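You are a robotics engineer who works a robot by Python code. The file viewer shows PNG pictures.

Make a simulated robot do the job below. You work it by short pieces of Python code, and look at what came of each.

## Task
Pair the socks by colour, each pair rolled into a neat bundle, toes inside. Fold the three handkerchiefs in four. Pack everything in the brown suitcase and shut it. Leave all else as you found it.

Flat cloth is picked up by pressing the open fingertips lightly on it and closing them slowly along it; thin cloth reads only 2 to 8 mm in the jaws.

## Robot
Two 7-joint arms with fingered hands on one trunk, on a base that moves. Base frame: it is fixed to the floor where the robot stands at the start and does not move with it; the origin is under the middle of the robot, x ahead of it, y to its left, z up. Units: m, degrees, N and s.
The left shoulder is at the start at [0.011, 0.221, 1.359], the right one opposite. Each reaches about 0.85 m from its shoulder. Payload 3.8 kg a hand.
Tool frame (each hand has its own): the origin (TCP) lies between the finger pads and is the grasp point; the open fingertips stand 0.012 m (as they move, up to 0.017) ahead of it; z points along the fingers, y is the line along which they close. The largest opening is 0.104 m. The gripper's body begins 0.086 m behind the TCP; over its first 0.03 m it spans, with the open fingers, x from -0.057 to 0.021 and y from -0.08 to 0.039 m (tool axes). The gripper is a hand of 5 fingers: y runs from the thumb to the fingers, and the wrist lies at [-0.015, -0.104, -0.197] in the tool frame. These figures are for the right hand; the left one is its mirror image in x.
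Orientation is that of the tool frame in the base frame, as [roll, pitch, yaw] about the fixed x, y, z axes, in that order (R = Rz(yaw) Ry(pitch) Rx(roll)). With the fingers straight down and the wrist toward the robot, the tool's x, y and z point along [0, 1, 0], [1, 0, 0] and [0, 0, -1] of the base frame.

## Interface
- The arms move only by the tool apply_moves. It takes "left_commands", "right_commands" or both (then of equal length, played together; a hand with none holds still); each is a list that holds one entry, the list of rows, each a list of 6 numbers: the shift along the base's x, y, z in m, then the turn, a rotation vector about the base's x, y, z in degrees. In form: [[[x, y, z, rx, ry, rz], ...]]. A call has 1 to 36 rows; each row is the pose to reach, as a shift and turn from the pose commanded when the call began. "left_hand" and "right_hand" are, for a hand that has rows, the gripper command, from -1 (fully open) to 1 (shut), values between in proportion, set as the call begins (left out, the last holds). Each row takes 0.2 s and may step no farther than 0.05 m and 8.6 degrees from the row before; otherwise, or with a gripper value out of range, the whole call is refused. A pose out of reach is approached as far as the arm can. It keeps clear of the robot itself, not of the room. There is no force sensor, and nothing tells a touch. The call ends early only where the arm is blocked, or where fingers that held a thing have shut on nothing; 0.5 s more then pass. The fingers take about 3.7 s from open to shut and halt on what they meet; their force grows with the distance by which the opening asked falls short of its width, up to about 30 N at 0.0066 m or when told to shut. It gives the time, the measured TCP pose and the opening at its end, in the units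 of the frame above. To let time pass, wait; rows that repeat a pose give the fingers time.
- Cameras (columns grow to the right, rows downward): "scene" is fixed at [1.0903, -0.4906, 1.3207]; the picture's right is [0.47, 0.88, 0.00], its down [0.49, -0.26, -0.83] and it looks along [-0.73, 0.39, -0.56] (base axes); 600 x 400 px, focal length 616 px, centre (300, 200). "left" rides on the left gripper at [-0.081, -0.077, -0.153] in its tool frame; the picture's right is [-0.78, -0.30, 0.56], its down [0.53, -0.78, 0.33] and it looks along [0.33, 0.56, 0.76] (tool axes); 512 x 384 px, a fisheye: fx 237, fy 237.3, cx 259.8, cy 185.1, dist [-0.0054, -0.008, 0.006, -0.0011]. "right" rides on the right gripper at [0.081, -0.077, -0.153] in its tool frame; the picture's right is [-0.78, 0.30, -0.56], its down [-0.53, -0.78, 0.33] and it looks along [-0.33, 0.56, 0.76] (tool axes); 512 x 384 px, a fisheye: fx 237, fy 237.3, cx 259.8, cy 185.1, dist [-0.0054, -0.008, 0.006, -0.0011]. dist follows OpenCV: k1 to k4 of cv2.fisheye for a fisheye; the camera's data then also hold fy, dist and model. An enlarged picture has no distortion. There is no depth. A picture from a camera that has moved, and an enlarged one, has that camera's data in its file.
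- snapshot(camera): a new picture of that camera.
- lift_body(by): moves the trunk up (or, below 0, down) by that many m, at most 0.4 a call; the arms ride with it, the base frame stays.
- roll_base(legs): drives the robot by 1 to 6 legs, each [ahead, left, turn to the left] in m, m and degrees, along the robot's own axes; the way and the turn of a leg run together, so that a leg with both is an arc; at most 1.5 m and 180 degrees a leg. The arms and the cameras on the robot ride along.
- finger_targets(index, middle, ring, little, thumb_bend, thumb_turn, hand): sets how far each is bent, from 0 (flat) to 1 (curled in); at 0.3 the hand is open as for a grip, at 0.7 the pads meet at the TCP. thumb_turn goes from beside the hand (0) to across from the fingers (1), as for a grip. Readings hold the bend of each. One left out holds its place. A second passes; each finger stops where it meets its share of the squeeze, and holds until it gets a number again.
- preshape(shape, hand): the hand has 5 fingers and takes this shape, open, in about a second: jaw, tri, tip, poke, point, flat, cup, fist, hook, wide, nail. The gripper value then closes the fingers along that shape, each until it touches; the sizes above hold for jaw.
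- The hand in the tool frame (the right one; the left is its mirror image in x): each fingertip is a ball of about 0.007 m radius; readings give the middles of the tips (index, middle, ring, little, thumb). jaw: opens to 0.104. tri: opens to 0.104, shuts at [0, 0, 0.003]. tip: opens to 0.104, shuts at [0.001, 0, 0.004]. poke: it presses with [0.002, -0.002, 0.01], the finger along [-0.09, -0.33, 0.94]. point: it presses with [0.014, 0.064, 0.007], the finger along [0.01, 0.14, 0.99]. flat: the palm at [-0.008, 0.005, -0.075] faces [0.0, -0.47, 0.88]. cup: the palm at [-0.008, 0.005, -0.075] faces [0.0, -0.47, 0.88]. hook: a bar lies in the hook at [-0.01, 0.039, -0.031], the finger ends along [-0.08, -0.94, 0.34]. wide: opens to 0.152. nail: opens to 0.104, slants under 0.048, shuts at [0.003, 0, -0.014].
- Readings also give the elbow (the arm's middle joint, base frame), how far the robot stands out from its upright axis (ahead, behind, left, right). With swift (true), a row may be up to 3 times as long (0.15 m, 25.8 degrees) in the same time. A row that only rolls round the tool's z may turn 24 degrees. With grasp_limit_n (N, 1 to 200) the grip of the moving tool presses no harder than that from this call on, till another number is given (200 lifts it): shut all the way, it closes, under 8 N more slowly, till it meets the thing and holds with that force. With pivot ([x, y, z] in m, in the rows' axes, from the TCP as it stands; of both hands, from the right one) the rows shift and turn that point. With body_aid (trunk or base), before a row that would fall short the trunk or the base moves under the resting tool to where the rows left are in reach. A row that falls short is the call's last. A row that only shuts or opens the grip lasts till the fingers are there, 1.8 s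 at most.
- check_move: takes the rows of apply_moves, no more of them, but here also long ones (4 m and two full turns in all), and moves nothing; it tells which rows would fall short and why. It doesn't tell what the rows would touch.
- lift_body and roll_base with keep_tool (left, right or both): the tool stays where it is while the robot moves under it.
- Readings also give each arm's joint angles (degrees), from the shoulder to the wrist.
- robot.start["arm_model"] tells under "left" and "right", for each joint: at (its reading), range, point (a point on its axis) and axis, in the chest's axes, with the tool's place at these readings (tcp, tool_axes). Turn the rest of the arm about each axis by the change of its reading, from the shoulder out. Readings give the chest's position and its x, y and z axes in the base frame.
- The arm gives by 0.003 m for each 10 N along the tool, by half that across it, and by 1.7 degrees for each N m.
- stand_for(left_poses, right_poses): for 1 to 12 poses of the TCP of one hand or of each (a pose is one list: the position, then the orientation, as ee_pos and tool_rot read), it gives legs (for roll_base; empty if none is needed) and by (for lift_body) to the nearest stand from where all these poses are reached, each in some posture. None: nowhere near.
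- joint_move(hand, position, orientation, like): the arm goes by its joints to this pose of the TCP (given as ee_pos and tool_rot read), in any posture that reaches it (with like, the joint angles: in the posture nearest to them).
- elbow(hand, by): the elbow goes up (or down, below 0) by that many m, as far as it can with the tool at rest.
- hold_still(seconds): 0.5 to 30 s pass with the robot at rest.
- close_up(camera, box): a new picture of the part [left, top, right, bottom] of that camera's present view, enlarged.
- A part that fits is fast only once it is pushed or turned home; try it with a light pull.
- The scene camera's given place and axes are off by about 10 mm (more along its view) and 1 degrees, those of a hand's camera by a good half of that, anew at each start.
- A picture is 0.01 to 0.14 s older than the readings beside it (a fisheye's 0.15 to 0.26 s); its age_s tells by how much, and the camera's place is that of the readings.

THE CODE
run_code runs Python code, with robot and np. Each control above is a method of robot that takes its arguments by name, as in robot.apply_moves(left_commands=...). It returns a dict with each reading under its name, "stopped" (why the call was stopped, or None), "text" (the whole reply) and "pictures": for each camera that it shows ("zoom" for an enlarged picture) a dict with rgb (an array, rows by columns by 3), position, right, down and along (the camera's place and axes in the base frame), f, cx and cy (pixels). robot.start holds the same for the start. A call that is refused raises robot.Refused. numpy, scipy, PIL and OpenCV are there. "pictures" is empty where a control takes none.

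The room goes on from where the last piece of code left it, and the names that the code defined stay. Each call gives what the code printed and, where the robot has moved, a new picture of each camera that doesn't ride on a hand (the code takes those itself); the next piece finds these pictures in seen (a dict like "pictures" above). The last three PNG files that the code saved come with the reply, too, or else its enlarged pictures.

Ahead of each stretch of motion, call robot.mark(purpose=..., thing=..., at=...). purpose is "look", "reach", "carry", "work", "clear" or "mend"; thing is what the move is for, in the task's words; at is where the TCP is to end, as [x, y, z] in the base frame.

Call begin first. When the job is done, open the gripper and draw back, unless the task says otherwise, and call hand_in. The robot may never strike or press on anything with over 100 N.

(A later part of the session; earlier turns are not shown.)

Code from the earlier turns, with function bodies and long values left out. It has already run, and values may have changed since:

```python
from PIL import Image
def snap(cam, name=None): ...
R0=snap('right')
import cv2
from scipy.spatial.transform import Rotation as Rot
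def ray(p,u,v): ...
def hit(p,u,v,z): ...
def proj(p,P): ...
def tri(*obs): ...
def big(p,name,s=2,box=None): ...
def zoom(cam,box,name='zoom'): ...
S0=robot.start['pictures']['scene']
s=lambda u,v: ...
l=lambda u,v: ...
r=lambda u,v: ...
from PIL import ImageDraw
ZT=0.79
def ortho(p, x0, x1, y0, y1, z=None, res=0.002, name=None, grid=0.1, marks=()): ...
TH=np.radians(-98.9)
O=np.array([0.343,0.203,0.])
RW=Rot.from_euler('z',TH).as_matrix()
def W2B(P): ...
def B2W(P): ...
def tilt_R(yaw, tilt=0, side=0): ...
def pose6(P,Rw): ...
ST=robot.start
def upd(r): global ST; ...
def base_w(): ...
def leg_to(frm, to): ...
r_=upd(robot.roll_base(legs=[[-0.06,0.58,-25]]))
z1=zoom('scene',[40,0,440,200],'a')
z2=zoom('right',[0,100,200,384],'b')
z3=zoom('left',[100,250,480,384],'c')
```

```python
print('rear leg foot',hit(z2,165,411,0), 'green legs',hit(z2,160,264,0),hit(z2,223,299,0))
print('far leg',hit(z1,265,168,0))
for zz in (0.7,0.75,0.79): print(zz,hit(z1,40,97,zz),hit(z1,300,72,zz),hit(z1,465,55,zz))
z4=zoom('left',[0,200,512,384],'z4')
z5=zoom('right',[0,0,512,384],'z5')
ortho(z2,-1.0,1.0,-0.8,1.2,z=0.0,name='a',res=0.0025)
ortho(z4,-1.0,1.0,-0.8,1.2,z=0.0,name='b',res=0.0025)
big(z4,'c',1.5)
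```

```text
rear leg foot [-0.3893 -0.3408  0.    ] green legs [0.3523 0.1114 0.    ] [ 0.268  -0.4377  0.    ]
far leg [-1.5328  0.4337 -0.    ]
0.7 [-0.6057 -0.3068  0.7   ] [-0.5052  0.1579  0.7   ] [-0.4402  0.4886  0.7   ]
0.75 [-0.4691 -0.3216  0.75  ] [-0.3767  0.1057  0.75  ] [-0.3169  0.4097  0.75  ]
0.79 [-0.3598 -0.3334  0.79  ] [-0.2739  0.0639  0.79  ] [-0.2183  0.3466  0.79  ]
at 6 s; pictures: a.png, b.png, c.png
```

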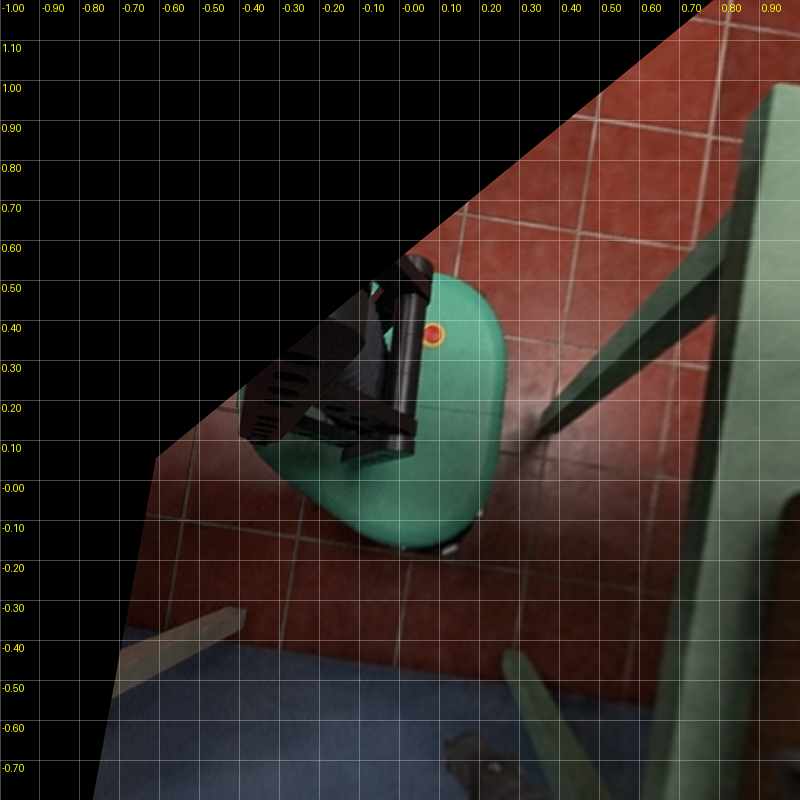

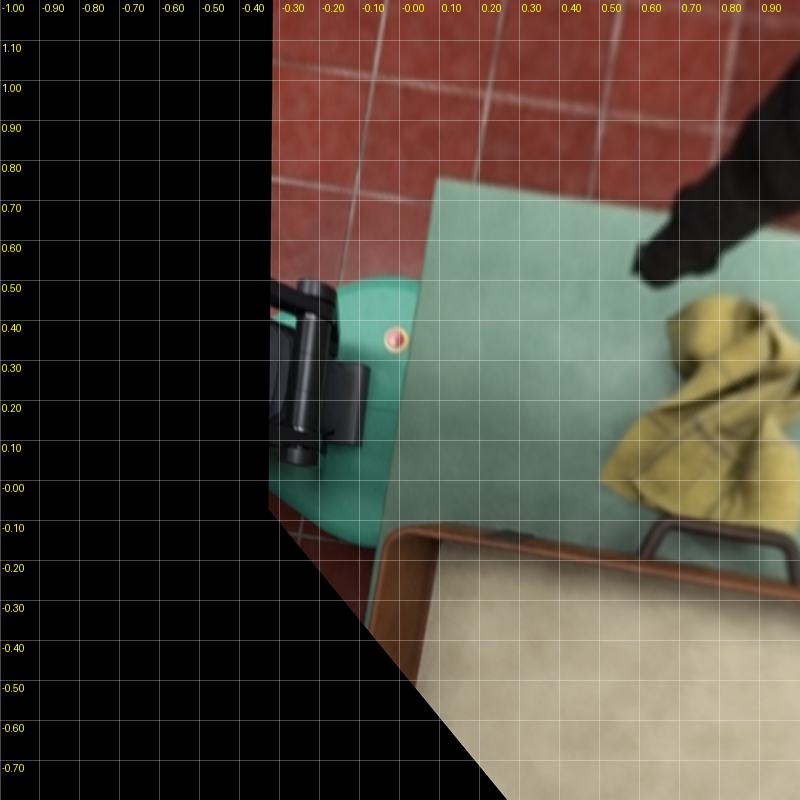

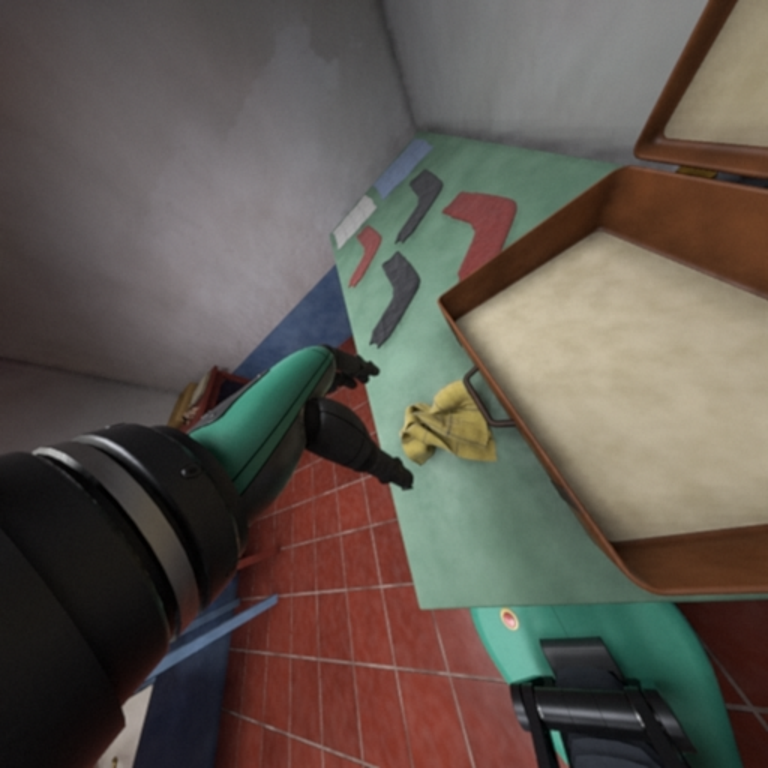

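```python
b=base_w(); print(b)
w1=[b[0]-0.015,-0.268,90]; w2=[-0.30,-0.268,90]; w3=[-0.27,0.76,0]
legs=[leg_to(b,w1),leg_to(w1,w2),leg_to(w2,w3)]; print(legs)
robot.mark(purpose='reach',thing='socks',at=list(W2B([0.3,0.7,1.04])))
r_=upd(robot.roll_base(legs=legs))
print(r_['text']); print(base_w())
L2=snap('left'); R2=snap('right')
```

```text
[ 0.1291 -0.3353 93.3   ]
[[0.06767330322172331, 0.01305890627125717, -3.3000000000000114], [-2.535771110513353e-17, 0.414122849507116, 0.0], [0.8309512568745003, 0.7838273670706536, -90.0]]
STOPPED: stopped in leg 1: the robot was blocked (the scanner: something stands in the base's way); the commanded pose is now the measured one
time_s: 10.0
left_ee_pos: [0.5869, -0.0144, 1.038]
left_tool_rot: [-180.0, 0.1, 81.5]
left_opening: 0.1035
left_shape: jaw
left_bend: [0.3, 0.3, 0.3, 0.3, 0.3, 0.97]
left_fingertips: [[-0.0053, 0.058, 0.0029], [0.0109, 0.0593, 0.004], [0.0279, 0.0603, 0.0005], [0.0425, 0.0582, -0.019], [-0.001, -0.0593, 0.0021]]
left_joint angles: [46.6, -1.6, -50.9, 74.2, 6.4, -81.3, 49.7]
left_elbow: [0.309, 0.287, 1.1711]
right_ee_pos: [0.2141, -0.188, 0.9387]
right_tool_rot: [-179.5, -0.3, 81.7]
right_opening: 0.1038
right_shape: jaw
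right_bend: [0.3, 0.3, 0.3, 0.3, 0.3, 0.97]
right_fingertips: [[0.0064, 0.0581, 0.0029], [-0.0104, 0.0589, 0.0044], [-0.028, 0.0585, -0.0001], [-0.043, 0.0567, -0.0192], [-0.0007, -0.0599, 0.0013]]
right_joint angles: [-59.8, 14.9, 18.2, 142.5, 22.7, -48.2, 1.4]
right_elbow: [-0.2099, -0.1371, 1.194]
trunk travel left (down, up): [-0.428, 0.028]
robot x, y, heading: [0.0493, 0.1327, -8.3]
stands out: [0.63, 0.37, 0.33, 0.36]
chest position: [0.0205, 0.1372, 1.3585]
chest axes: [[0.9894, -0.1455, -0.0028], [0.1455, 0.9894, 0.0001], [0.0028, -0.0005, 1.0]]
stopped in leg 1: the robot was blocked (the scanner: something stands in the base's way); the commanded pose is now the measured one
[ 0.1149 -0.2793 90.6   ]
at 10 s; pictures: scene, left.png, right.png
```

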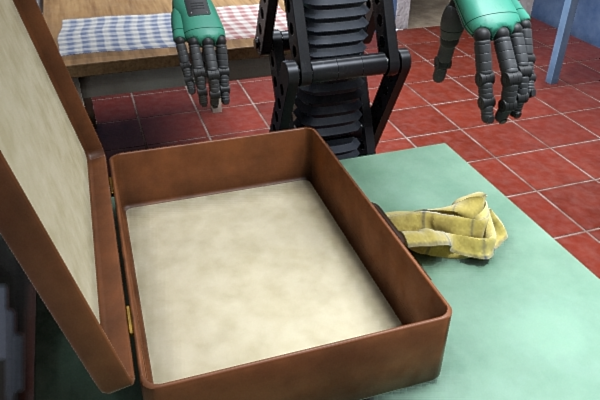

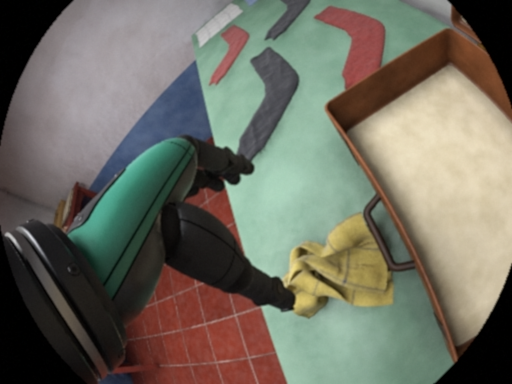

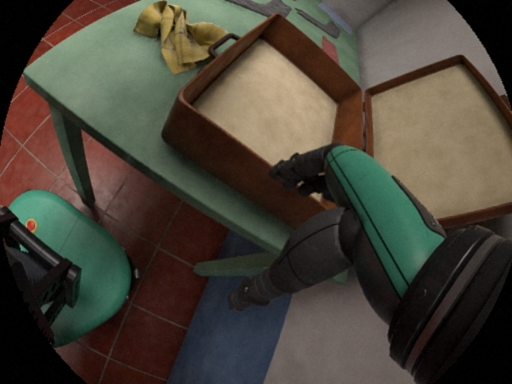

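```python
def orthoW(p,X0,X1,Y0,Y1,z=None,res=0.001,name=None,grid=0.05,marks=(),lines=()):
    # as seen from the robot at the long side: up = +X (to the wall), left = +Y
    z=ZT if z is None else z
    ys=np.arange(Y1,Y0,-res); xs=np.arange(X1,X0,-res)
    Y,X=np.meshgrid(ys,xs); P=W2B(np.stack([X,Y,np.full_like(X,z)],-1))
    uv=proj(p,P).astype(np.float32)
    im=cv2.remap(p['rgb'],uv[...,0],uv[...,1],cv2.INTER_CUBIC)
    if name:
        I=Image.fromarray(im); d=ImageDraw.Draw(I,'RGBA')
        if grid:
            for g in np.arange(np.ceil(Y0/grid-1e-6)*grid,Y1,grid):
                u=(Y1-g)/res; d.line([u,0,u,I.height],fill=(255,255,255,55)); d.text((u+2,2),'%.2f'%g,fill=(255,255,0,255))
            for g in np.arange(np.ceil(X0/grid-1e-6)*grid,X1,grid):
                v=(X1-g)/res; d.line([0,v,I.width,v],fill=(255,255,255,55)); d.text((2,v+2),'%.2f'%g,fill=(255,255,0,255))
        for m in marks:
            u=(Y1-m[1])/res; v=(X1-m[0])/res; d.ellipse([u-3,v-3,u+3,v+3],outline=(255,0,255,255))
        for ln in lines:
            d.line([((Y1-m[1])/res,(X1-m[0])/res) for m in ln],fill=(0,255,255,200))
        I.save(name+'.png')
    return im
z2=zoom('right',[0,100,200,384],'z2')
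orthoW(z2,-0.6,0.9,-1.0,0.4,z=0.0,res=0.002,name='a',grid=0.1)
z1=zoom('scene',[200,0,500,200],'b')
```

```text
at 10 s; pictures: z2.png, a.png, b.png
```

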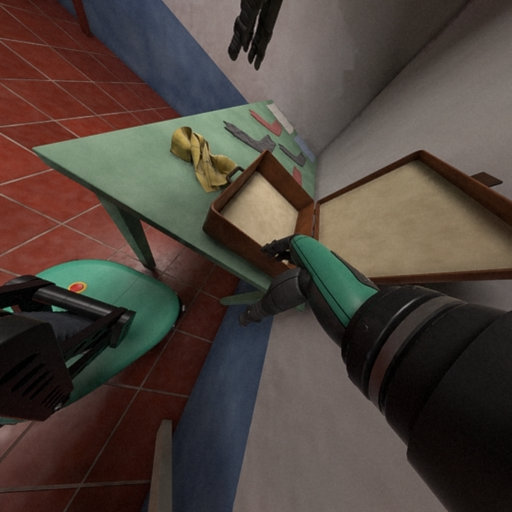

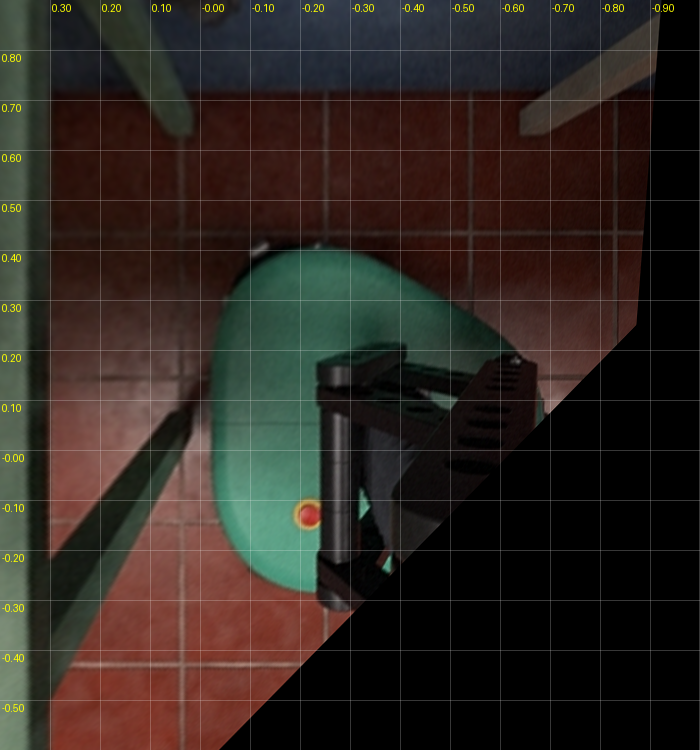

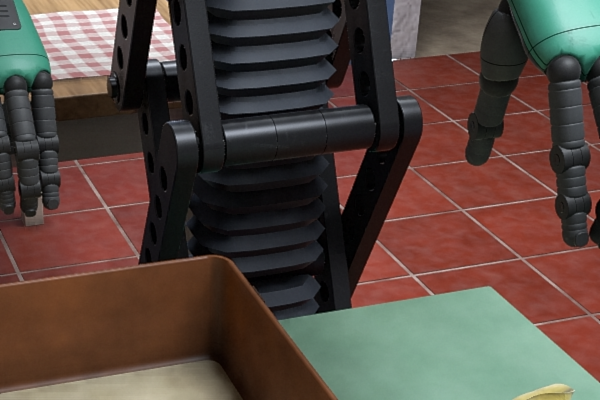

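```python
b=base_w()
w2=[-0.30,-0.277,90]; w3=[-0.27,0.76,0]
legs=[leg_to(b,w2),leg_to(w2,w3)]; print(legs)
robot.mark(purpose='reach',thing='socks',at=list(W2B([0.3,0.7,1.04])))
r_=upd(robot.roll_base(legs=legs))
print(r_['text']); print(base_w())
L2=snap('left'); R2=snap('right')
```

```text
[[0.004460021045275065, 0.4148762492879435, -0.6000000000000085], [0.8380198403450771, 0.7908959505412304, -90.0]]
time_s: 19.3
left_ee_pos: [0.997, -0.177, 1.0386]
left_tool_rot: [-180.0, 0.1, -7.6]
left_opening: 0.1035
left_shape: jaw
left_bend: [0.3, 0.3, 0.3, 0.3, 0.3, 0.97]
left_fingertips: [[-0.0053, 0.058, 0.0029], [0.0109, 0.0593, 0.004], [0.0279, 0.0603, 0.0005], [0.0425, 0.0582, -0.019], [-0.001, -0.0593, 0.0021]]
left_joint angles: [46.6, -1.6, -50.9, 74.2, 6.4, -81.3, 49.6]
left_elbow: [1.295, 0.1049, 1.171]
right_ee_pos: [0.8178, 0.193, 0.9388]
right_tool_rot: [-179.6, -0.4, -7.4]
right_opening: 0.1038
right_shape: jaw
right_bend: [0.3, 0.3, 0.3, 0.3, 0.3, 0.97]
right_fingertips: [[0.0064, 0.0581, 0.0029], [-0.0104, 0.0589, 0.0044], [-0.028, 0.0585, -0.0001], [-0.043, 0.0567, -0.0192], [-0.0007, -0.0599, 0.0013]]
right_joint angles: [-59.8, 14.9, 18.2, 142.5, 22.8, -48.2, 1.4]
right_elbow: [0.8631, 0.6169, 1.1938]
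trunk travel left (down, up): [-0.428, 0.028]
robot x, y, heading: [1.139, 0.3597, -97.4]
stands out: [0.63, 0.38, 0.34, 0.37]
chest position: [1.14, 0.3919, 1.3585]
chest axes: [[-0.1305, -0.9914, -0.0022], [0.9914, -0.1305, 0.0008], [-0.0011, -0.002, 1.0]]
cut short: leg 2
[-0.278   0.7622  1.5   ]
at 19 s; pictures: scene, left.png, right.png
```

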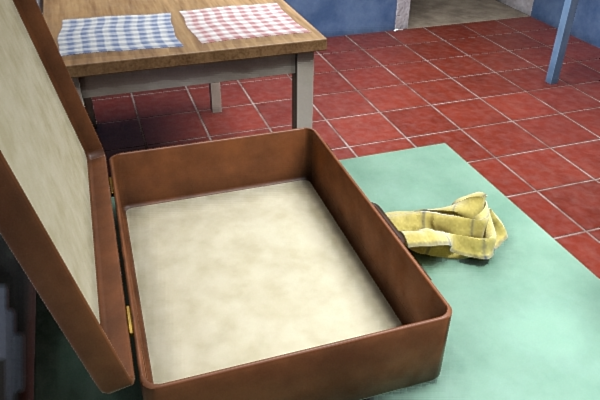

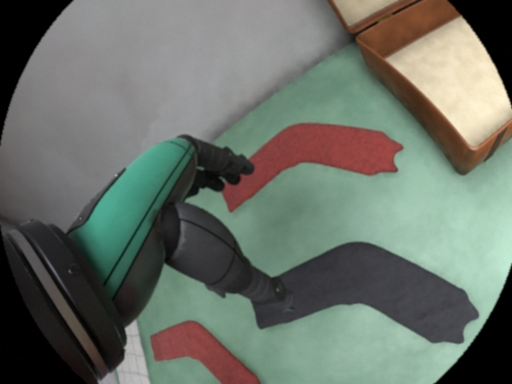

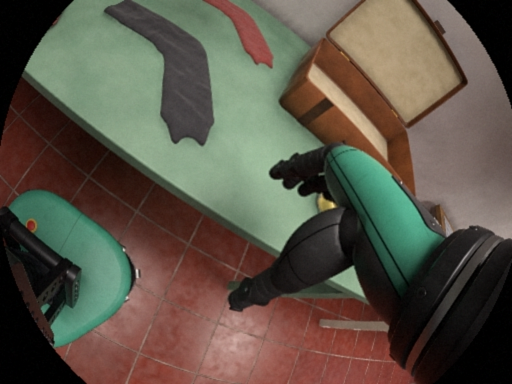

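```python
za=zoom('left',[380,250,500,370],'a')
zb=zoom('right',[140,70,240,160],'b')
zc=zoom('left',[230,260,310,340],'c')
```

```text
at 19 s; pictures: a.png, b.png, c.png
```

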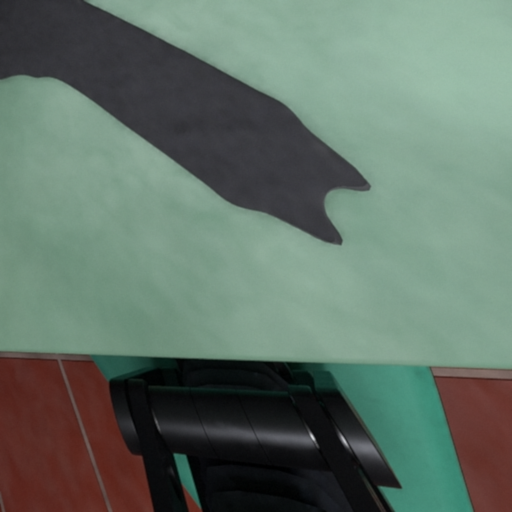

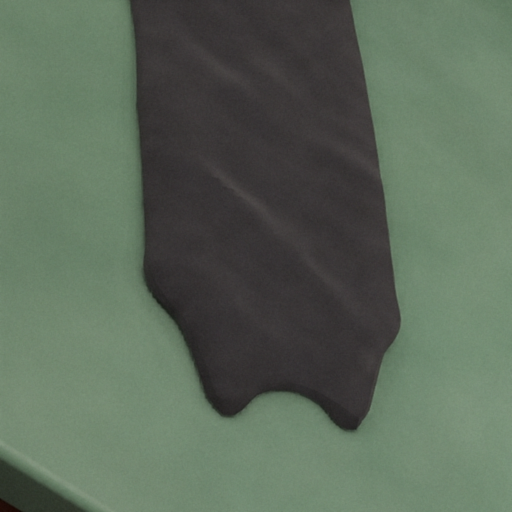

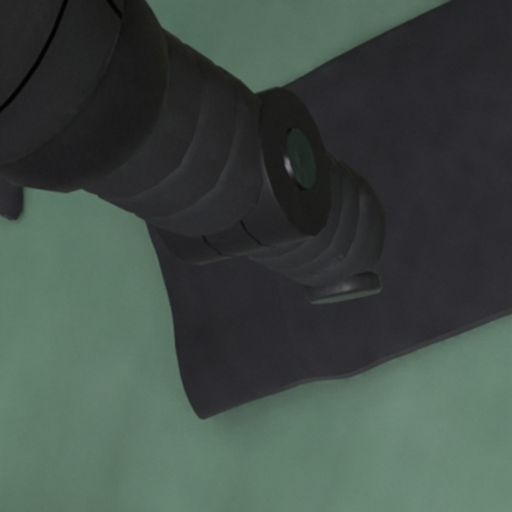

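```python
zL=zoom('left',[140,60,500,384],'z1'); zR=zoom('right',[60,0,330,200],'z2')
orthoW(L2,-0.05,0.75,0.35,1.45,name='a')
orthoW(R2,-0.05,0.75,0.35,1.45,name='b')
zd=zoom('right',[90,0,170,50],'c')
```

```text
at 19 s; pictures: a.png, b.png, c.png
```

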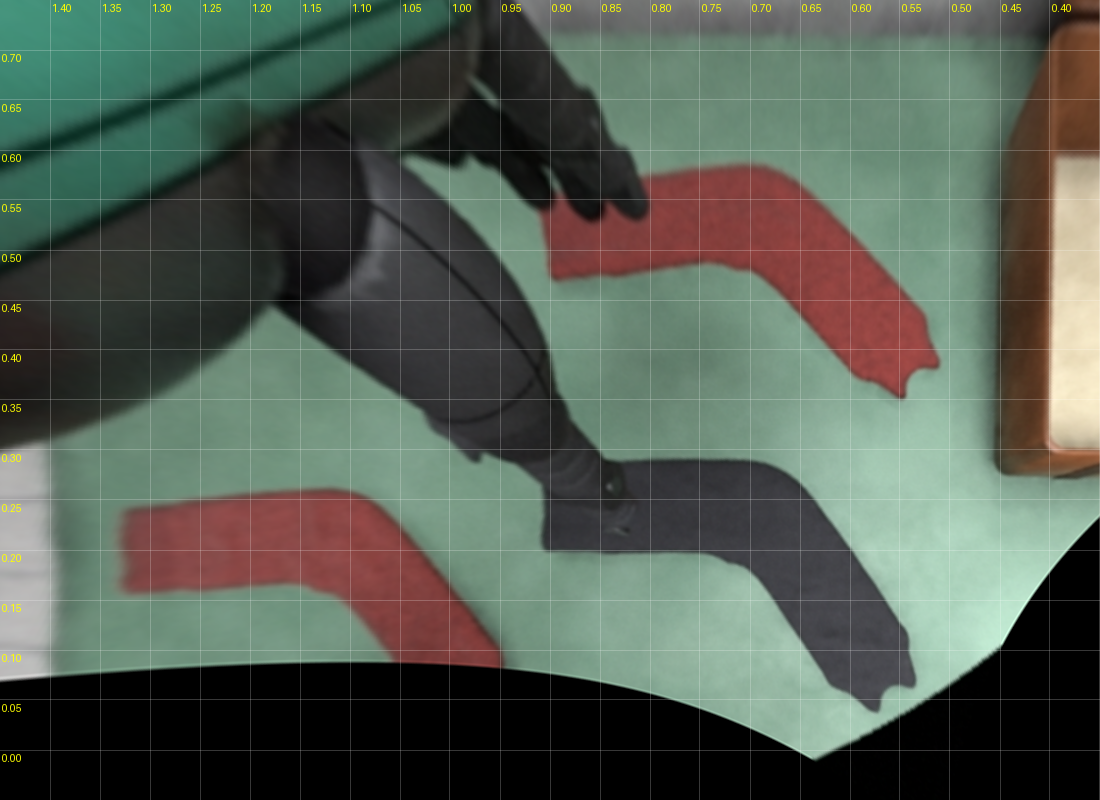

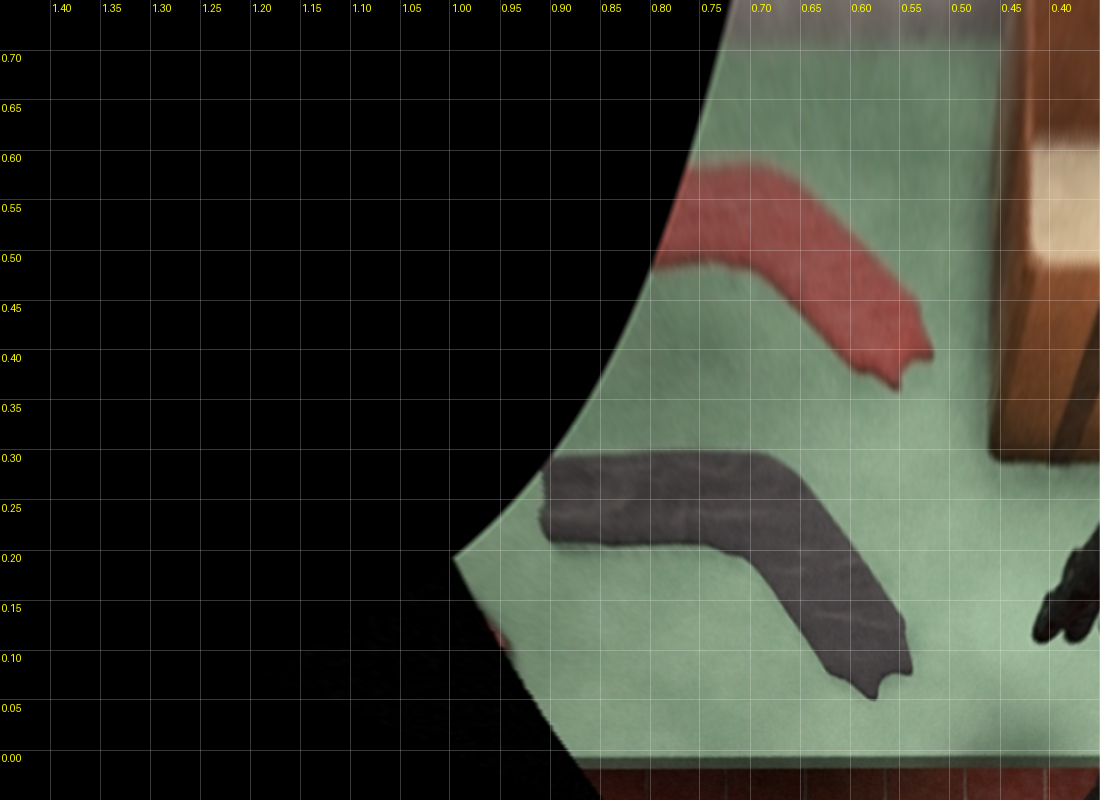

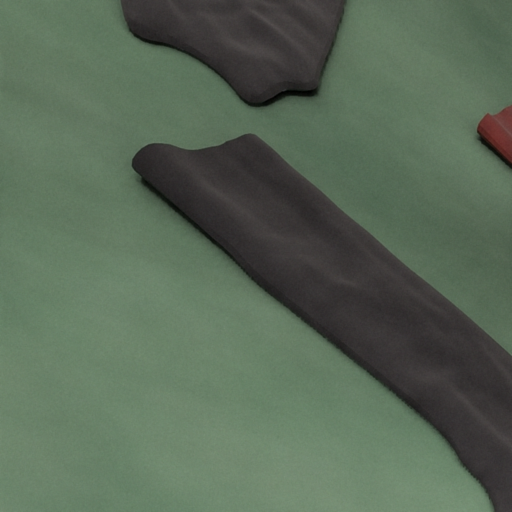

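```python
for a_,b_ in [((za,369,187),(zb,352,429)),((za,340,243),(zb,226,415)),((za,326,200),(zb,282,391))]:
    X,e=tri(a_,b_); print(B2W(X),e)
AM=robot.start['arm_model']
def fk_chest(hand,q):
    m=AM[hand]; T=np.eye(4); pts=[]
    for i in range(7):
        ax=np.array(m['axis'][i]); ax/=np.linalg.norm(ax); p=np.array(m['point'][i])
        pts.append(T[:3,:3]@p+T[:3,3])
        R_=Rot.from_rotvec(ax*np.radians(q[i]-m['at'][i])).as_matrix()
        M=np.eye(4); M[:3,:3]=R_; M[:3,3]=p-R_@p; T=T@M
    return T[:3,:3]@np.array(m['tcp'])+T[:3,3], T[:3,:3]@np.array(m['tool_axes']).T, pts
def chest_w():
    return B2W(ST['chest position']), RW.T@np.array(ST['chest axes']).T
def cur(hand):
    return B2W(ST[hand+'_ee_pos']), RW.T@Rot.from_euler('xyz',ST[hand+'_tool_rot'],degrees=True).as_matrix()
for h in ('left','right'):
    p,R_,_=fk_chest(h,ST[h+'_joint angles']); c,Rc=chest_w(); print(h,c+Rc@p,cur(h)[0]); print(Rc@R_-cur(h)[1])
for ps in ([[0.515,0.885,0.8],-80,[0.40,0.555,0.8],45],[[0.515,0.885,0.8],0,[0.40,0.555,0.8],45]):
    print(robot.stand_for(left_poses=[pose6(ps[0],tilt_R(ps[1]))],right_poses=[pose6(ps[2],tilt_R(ps[3]))])['text'])
print(robot.stand_for(left_poses=[pose6([0.65,0.9,0.8],tilt_R(0))],right_poses=[pose6([0.65,0.62,0.8],tilt_R(0))])['text'])
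```

```text
[0.0671 0.5381 0.8016] [0.0003 0.0003]
[0.0425 0.5738 0.801 ] [0.0008 0.0008]
[0.0633 0.5642 0.8011] [0.0003 0.0003]
left [0.2744 0.7055 1.0388] [0.2742 0.7049 1.0386]
[[ 0.0008 -0.      0.0023]
 [-0.     -0.0008  0.0014]
 [ 0.0014  0.0022 -0.    ]]
right [-0.0639  0.4709  0.9388] [-0.0636  0.4706  0.9388]
[[ 0.0003 -0.     -0.001 ]
 [-0.     -0.0004  0.0008]
 [ 0.0009 -0.001  -0.    ]]
legs: [[0.075, 0.0, 0.0], [0.0, 0.0, -15.0]]
by: -0.3
legs: [[0.075, -0.075, 0.0], [0.0, 0.0, -15.0]]
by: -0.3
legs: None
by: None
at 19 s; pictures: scene
```

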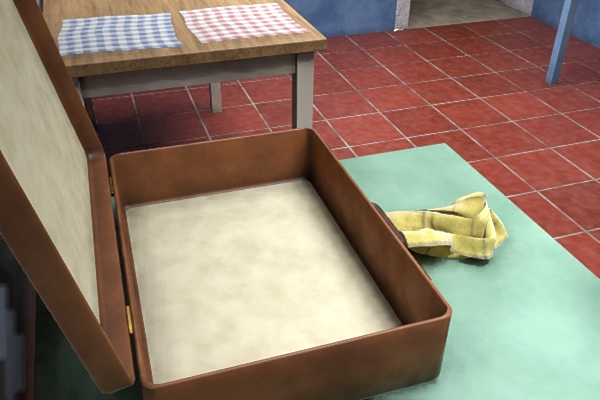

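```python
from scipy.spatial.transform import Slerp
from scipy.optimize import least_squares
ZT=0.795
CMD={}
def sync(hands=('left','right')):
    for h in hands: CMD[h]=cur(h)
sync()
def ang(Ra,Rb): return np.degrees(Rot.from_matrix(Rb@Ra.T).magnitude())
def sample(start,wps,n=None,v=0.04,w=7.5,ease=True):
    # wps: list of (P,R); returns poses at equal "effort" steps along the polyline
    pts=[start]+[(np.array(p,float),r) for p,r in wps]
    c=[max(np.linalg.norm(b[0]-a[0])/v,ang(a[1],b[1])/w,1e-4) for a,b in zip(pts[:-1],pts[1:])]
    s=np.r_[0,np.cumsum(c)]
    need=max(1,int(np.ceil(s[-1]-1e-3)))
    if n is None: return need+(1 if ease and need>2 else 0)
    steps=np.ones(n)
    if ease and n>3: steps[0]=steps[-1]=0.5
    t=np.cumsum(steps)/steps.sum()*s[-1]; t[-1]=s[-1]
    sl=Slerp(s,Rot.from_matrix([p[1] for p in pts])); PP=np.array([p[0] for p in pts])
    return [(np.array([np.interp(x,s,PP[:,k]) for k in range(3)]),sl(min(x,s[-1])).as_matrix()) for x in t]
def to_rows(h,poses):
    P0,R0_=CMD[h]
    return [[float(x) for x in list(RW@(p-P0))+list(RW@Rot.from_matrix(r@R0_.T).as_rotvec(degrees=True))] for p,r in poses]
def gval(op): return float(np.clip(1-2*op/0.104,-1,1))
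def play(L=None,R=None,gl=None,gr=None,check=False,**kw):
    # L,R: explicit lists of poses (one per row)
    n=max(len(x) for x in (L,R) if x)
    seq={}
    for h,x in (('left',L),('right',R)):
        if x: seq[h]=list(x)+[x[-1]]*(n-len(x))
    if check:
        idx=np.unique(np.linspace(0,n-1,min(n,36)).round().astype(int))
        r=robot.check_move(**{h+'_commands':[to_rows(h,[seq[h][i] for i in idx])] for h in seq}); print(r['text']); return r
    for i in range(0,n,36):
        a={h+'_commands':[to_rows(h,seq[h][i:i+36])] for h in seq}
        if i==0:
            if gl is not None: a['left_hand']=gl
            if gr is not None: a['right_hand']=gr
        r=upd(robot.apply_moves(**a,**kw))
        for h in seq: CMD[h]=seq[h][i:i+36][-1]
        if r.get('stopped'):
            sync(list(seq)); print(r['text']); break
    rep(list(seq)); return r
def go(L=None,R=None,v=0.04,w=7.5,n=None,hold=0,**kw):
    nn=max([sample(CMD[h],x,None,v,w) for h,x in (('left',L),('right',R)) if x]+[n or 0])
    a=sample(CMD['left'],L,nn,v,w) if L else None; b=sample(CMD['right'],R,nn,v,w) if R else None
    if hold:
        if a: a+= [a[-1]]*hold
        if b: b+= [b[-1]]*hold
    return play(a,b,**kw)
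def rep(hands=('left','right')):
    for h in hands:
        p,r=cur(h); print('t%.1f'%ST['time_s'],h,p,'err',(p-CMD[h][0]).round(4),'%.1f deg'%ang(r,CMD[h][1]),'open',ST[h+'_opening'],'q',ST[h+'_joint angles'])
def tips(h):
    p,r=cur(h); return p+np.array(ST[h+'_fingertips'])@r.T
def mark(purpose,thing,at): robot.mark(purpose=purpose,thing=thing,at=[float(x) for x in W2B(at)])
def ik(hand,P,Rw,q0=None,chest=None,reg=0.002):
    c,Rc=chest or chest_w(); p=Rc.T@(np.array(P)-c); R_=Rc.T@Rw
    rg=np.array(AM[hand]['range']); q0=np.array(ST[hand+'_joint angles'] if q0 is None else q0,float); q0=np.clip(q0,rg[:,0]+1.1,rg[:,1]-1.1)
    def f(q):
        a,b,_=fk_chest(hand,q); return np.r_[(a-p)*10,Rot.from_matrix(b@R_.T).as_rotvec()*2,reg*np.radians(q-q0)]
    s_=least_squares(f,q0,bounds=(rg[:,0]+1,rg[:,1]-1)); e=f(s_.x)
    return s_.x.round(1),round(np.linalg.norm(e[:3])/10,4),round(np.degrees(np.linalg.norm(e[3:6])/2),1)
go(L=[([0.27,0.92,1.14],tilt_R(-45))],R=[([0.05,0.50,1.03],tilt_R(10)),([0.24,0.56,1.14],tilt_R(40))],check=True);
```

```text
right hand would fall short: row 3 (row 3: joint 4 at its end (1 is at the shoulder); short by 0.038 m and 2.0 degrees; another posture of the arm reaches the last pose; with body_aid the robot looks for a place from which the rows are in reach)
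left fingertips at the last pose, as now bent (base frame): [[1.161, -0.236, 1.137], [1.17, -0.25, 1.136], [1.179, -0.265, 1.14], [1.19, -0.275, 1.159], [1.259, -0.172, 1.138]]
right fingertips at the last pose, as now bent (base frame): [[0.895, -0.168, 1.137], [0.881, -0.177, 1.136], [0.866, -0.186, 1.14], [0.852, -0.192, 1.159], [0.829, -0.071, 1.138]]
at 19 s; pictures: scene
```

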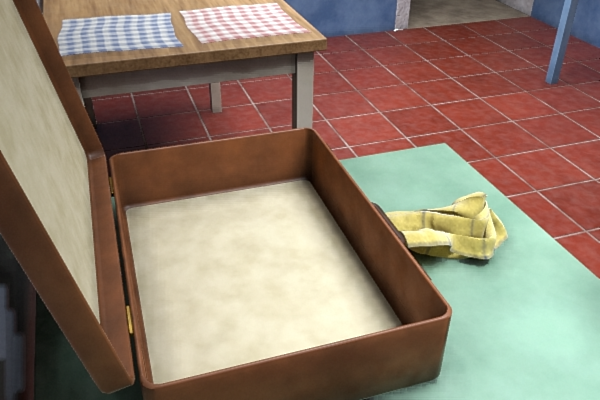

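```python
Lw=[([0.27,0.92,1.10],tilt_R(-45))]; Rw_=[([0.08,0.50,0.97],tilt_R(8)),([0.25,0.56,1.10],tilt_R(35))]
r_=go(L=Lw,R=Rw_,check=True)
if 'fall short' not in r_['text']:
    mark('reach','red sock',[0.25,0.56,1.10])
    go(L=Lw,R=Rw_,gl=gval(0.07),gr=gval(0.07))
    print(ST['left_fingertips'],ST['right_fingertips'],ST['stands out'],ST['chest position'])
    L3=snap('left');R3=snap('right')
```

```text
every row is in reach
left fingertips at the last pose, as now bent (base frame): [[1.161, -0.236, 1.097], [1.17, -0.25, 1.096], [1.179, -0.265, 1.1], [1.19, -0.275, 1.119], [1.259, -0.172, 1.098]]
right fingertips at the last pose, as now bent (base frame): [[0.889, -0.181, 1.097], [0.874, -0.189, 1.096], [0.859, -0.196, 1.1], [0.845, -0.201, 1.119], [0.832, -0.078, 1.098]]
t22.0 left [0.2706 0.9206 1.0998] err [ 0.0006  0.0006 -0.0002] 0.3 deg open 0.0705 q [44.5, 31.8, -32.2, 88.5, 59.5, -76.5, -17.5]
t22.0 right [0.251  0.5608 1.1003] err [0.001  0.0008 0.0003] 0.3 deg open 0.0702 q [29.6, 27.5, -11.1, 99.8, 45.3, -86.5, -14.0]
[[-0.0067, 0.0416, 0.0041], [0.0105, 0.0418, 0.0041], [0.0265, 0.0427, -0.0003], [0.0418, 0.0437, -0.0126], [0.0001, -0.0428, 0.0026]] [[0.0056, 0.042, 0.004], [-0.0109, 0.0412, 0.0044], [-0.026, 0.0427, 0.0], [-0.0423, 0.0441, -0.0129], [-0.0001, -0.0433, 0.0032]] [0.63, 0.38, 0.44, 0.42] [1.1405, 0.3909, 1.3582]
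at 22 s; pictures: scene, left.png, right.png
```

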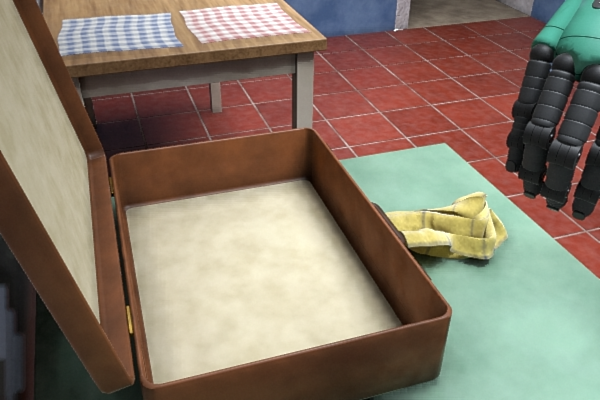

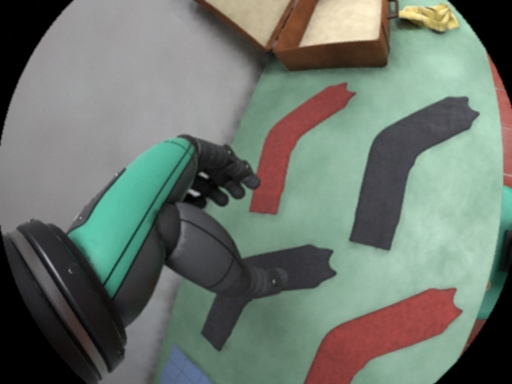

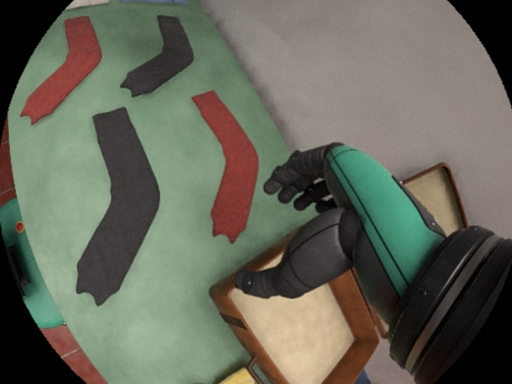

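```python
zL3=zoom('left',[180,60,500,384],'z1'); zR3=zoom('right',[10,0,290,320],'z2')
ZS=0.80
A=orthoW(L3,-0.05,0.75,0.35,1.45,z=ZS,name='a')
B=orthoW(R3,-0.05,0.75,0.35,1.45,z=ZS,name='b')
def blobs(im,X1,Y1,res,kind,minA=3000):
    f=cv2.GaussianBlur(im,(0,0),1.0).astype(float); r,g,b=f[...,0],f[...,1],f[...,2]; s=r+g+b+1e-6
    if kind=='red': m=((r-g)/s>0.03)&(r>60)
    elif kind=='dark': m=((g-r)/s<0.035)&((r-g)/s<0.05)&(s<330)&(s>30)
    m=cv2.morphologyEx(m.astype(np.uint8),cv2.MORPH_OPEN,np.ones((3,3)))
    cs,_=cv2.findContours(m,cv2.RETR_EXTERNAL,cv2.CHAIN_APPROX_NONE); out=[]
    for c in cs:
        if cv2.contourArea(c)>minA:
            c=c[:,0,:].astype(float); out.append(np.c_[X1-c[:,1]*res,Y1-c[:,0]*res])
    return out
for nm,im in (('L',A),('R',B)):
    for k in ('red','dark'):
        for c in blobs(im,0.75,1.45,0.001,k):
            ap=cv2.approxPolyDP((c*1000).astype(np.float32),5,True)[:,0,:].astype(int)
            print(nm,k,int(cv2.contourArea((c*1000).astype(np.float32))),ap.tolist() if len(ap)<20 else '...')
```

```text
L red 8738 [[-34, 724], [-49, 507], [-18, 364], [-13, 718]]
L red 27352 [[247, 1200], [164, 1156], [150, 1091], [42, 1000], [23, 958], [46, 946], [51, 923], [105, 937], [244, 1058], [255, 1091]]
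L red 38082 [[535, 892], [459, 877], [476, 723], [463, 678], [369, 589], [349, 548], [351, 540], [372, 530], [380, 506], [431, 519], [548, 632], [568, 665], [572, 707], [561, 798], [539, 820], [551, 838]]
L red 20254 [[664, 351], [619, 402], [587, 413], [487, 423], [473, 408], [445, 403], [456, 372], [440, 358], [426, 367], [403, 368], [371, 408], [362, 410], [361, 420], [322, 427], [276, 422], [275, 351]]
L dark 34930 [[274, 887], [200, 885], [198, 741], [185, 699], [165, 676], [67, 610], [45, 569], [63, 561], [68, 533], [116, 540], [211, 605], [270, 657], [282, 698]]
L dark 5473 [[704, 484], [702, 375], [688, 351], [750, 351], [750, 427]]
L dark 17884 [[750, 723], [750, 842], [731, 833], [688, 848], [640, 848], [612, 863], [588, 866], [579, 860], [580, 849], [608, 832], [606, 819], [554, 839], [542, 822], [561, 793], [573, 795], [601, 772], [662, 754], [705, 718], [726, 714]]
L dark 87026 ...
R red 4499 [[-5, 969], [-27, 904], [-46, 780], [-4, 786]]
R red 5516 [[-49, 548], [-49, 473], [-40, 429], [-3, 411], [-3, 538]]
R red 37230 [[232, 1299], [167, 1301], [158, 1292], [165, 1128], [153, 1093], [50, 1006], [30, 962], [53, 948], [60, 926], [112, 941], [220, 1031], [252, 1070], [258, 1094], [255, 1166], [239, 1288]]
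R red 8540 [[425, 351], [405, 369], [387, 374], [345, 418], [329, 457], [311, 456], [310, 464], [330, 466], [304, 466], [303, 460], [292, 465], [281, 455], [276, 414], [303, 374], [303, 351]]
R red 37282 [[535, 906], [468, 897], [457, 889], [473, 733], [461, 693], [368, 604], [349, 564], [350, 556], [372, 548], [379, 524], [430, 539], [542, 646], [564, 679], [565, 760]]
R dark 35786 [[274, 901], [203, 896], [199, 738], [175, 694], [72, 621], [50, 582], [71, 570], [76, 543], [129, 554], [251, 642], [280, 675], [289, 783], [281, 892]]
R dark 35655 [[540, 1264], [502, 1267], [493, 1275], [474, 1264], [464, 1228], [456, 1129], [440, 1086], [423, 1064], [307, 994], [289, 964], [307, 949], [311, 926], [365, 934], [482, 998], [524, 1035], [544, 1136], [547, 1257]]
R dark 44951 ...
R dark 49240 ...
at 22 s; pictures: z2.png, a.png, b.png
```

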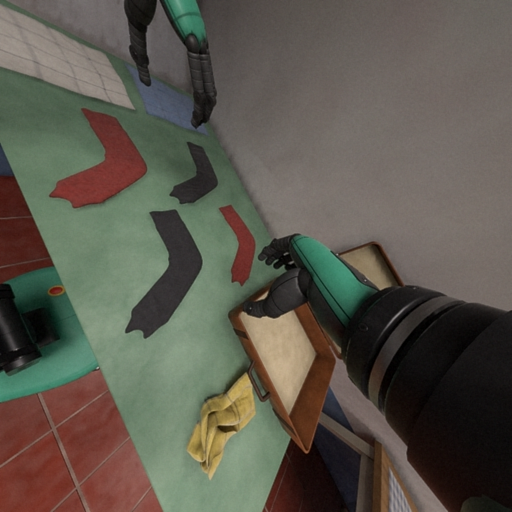

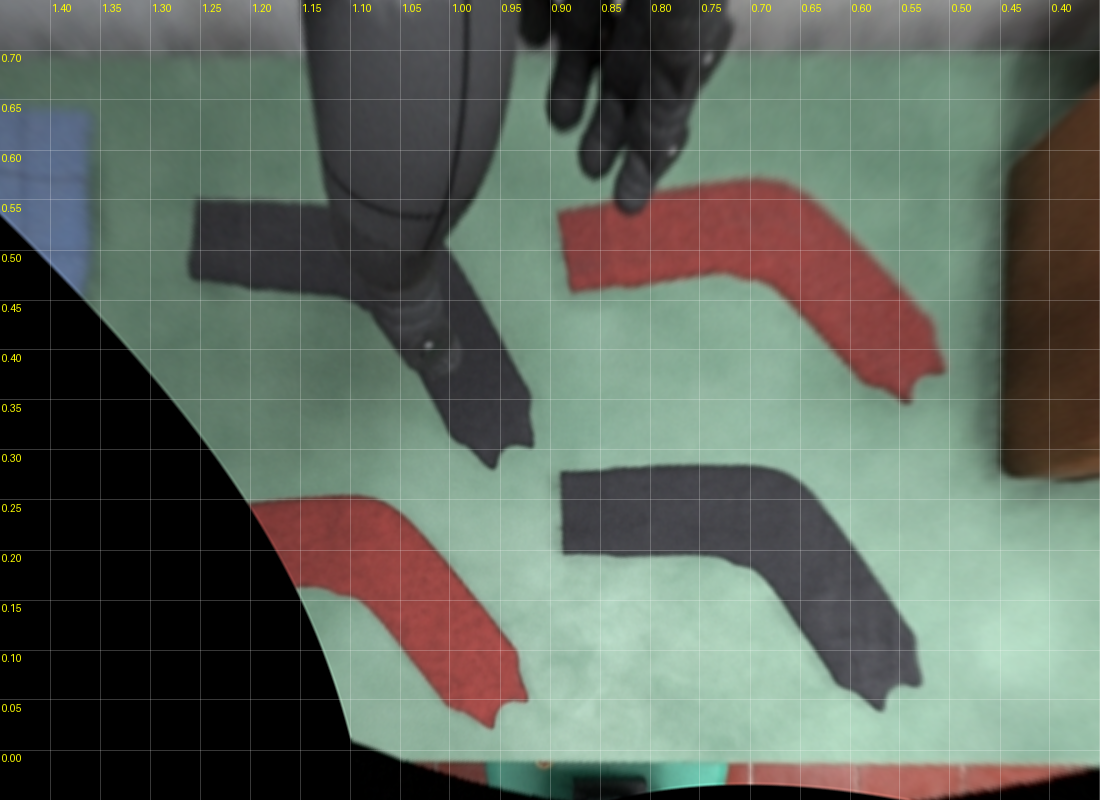

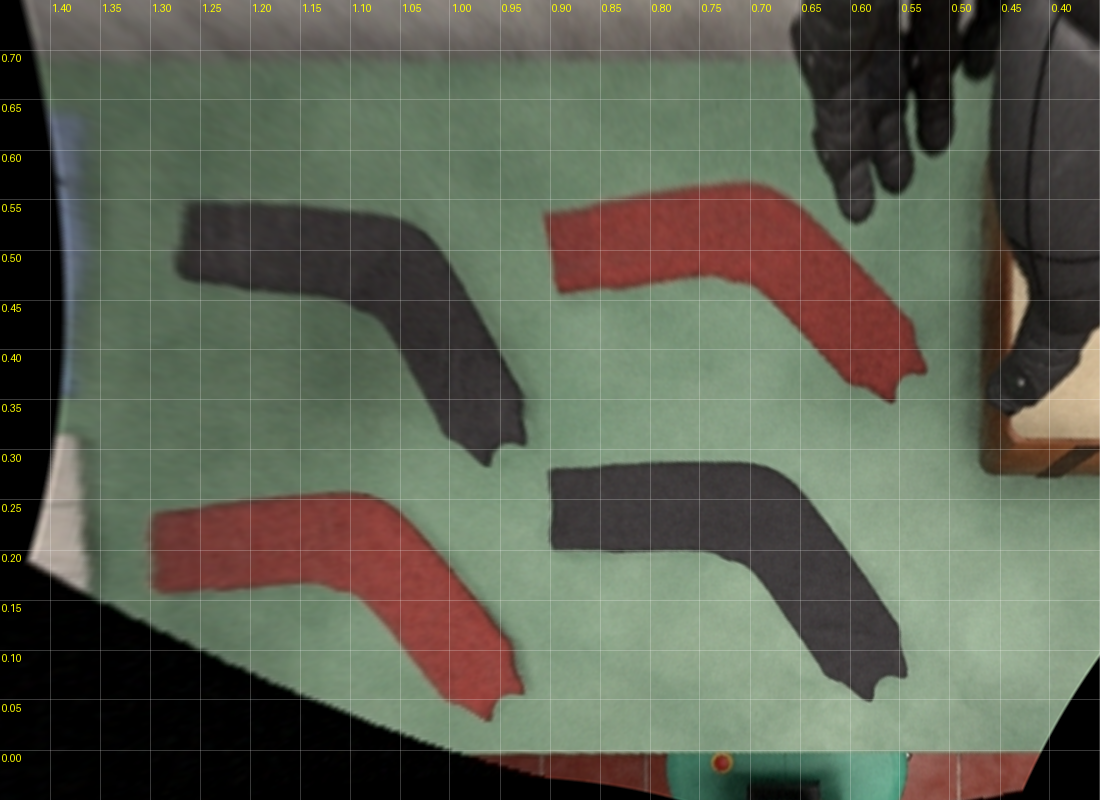

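```python
def drive(X,Y,h=0,**kw):
    r=upd(robot.roll_base(legs=[leg_to(base_w(),[X,Y,h])],**kw)); sync(); print('base',base_w()); rep(); return r
def lift(by,**kw):
    r=upd(robot.lift_body(by=by,**kw)); sync(); print('chest',chest_w()[0],chest_w()[1][:,0],ST['trunk travel left (down, up)']); rep(); return r
VIEWS=[]
def addview(p,h,st=None):
    st=st or ST
    VIEWS.append(dict(p=p,h=h,P=np.array(st[h+'_ee_pos']),R=Rot.from_euler('xyz',st[h+'_tool_rot'],degrees=True).as_matrix()))
ST3=ST
mark('reach','red sock',[0.33,0.56,0.90])
drive(-0.20,0.74,0)
lift(-0.2)
L4=snap('left');R4=snap('right'); ST4=ST
print(ST['stands out'])
```

```text
base [-0.2009  0.7391  0.    ]
t23.8 left [0.3543 0.8841 1.0985] err [0. 0. 0.] 0.0 deg open 0.0705 q [44.5, 31.8, -32.2, 88.5, 59.4, -76.5, -17.4]
t23.8 right [0.3252 0.5244 1.099 ] err [0. 0. 0.] 0.0 deg open 0.0702 q [29.2, 27.6, -11.0, 100.1, 45.2, -86.2, -14.0]
chest [-0.1927  0.7373  1.156 ] [ 0.9907 -0.0001 -0.1361] [-0.228, 0.229]
t26.9 left [0.3522 0.884  0.9016] err [0. 0. 0.] 0.0 deg open 0.0705 q [46.0, 34.3, -27.9, 99.6, 58.1, -79.9, -13.2]
t26.9 right [0.3229 0.5253 0.9017] err [0. 0. 0.] 0.0 deg open 0.0702 q [32.8, 37.5, -13.7, 110.0, 51.9, -83.9, -6.1]
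[0.63, 0.37, 0.45, 0.47]
at 27 s; pictures: scene, left.png, right.png
```

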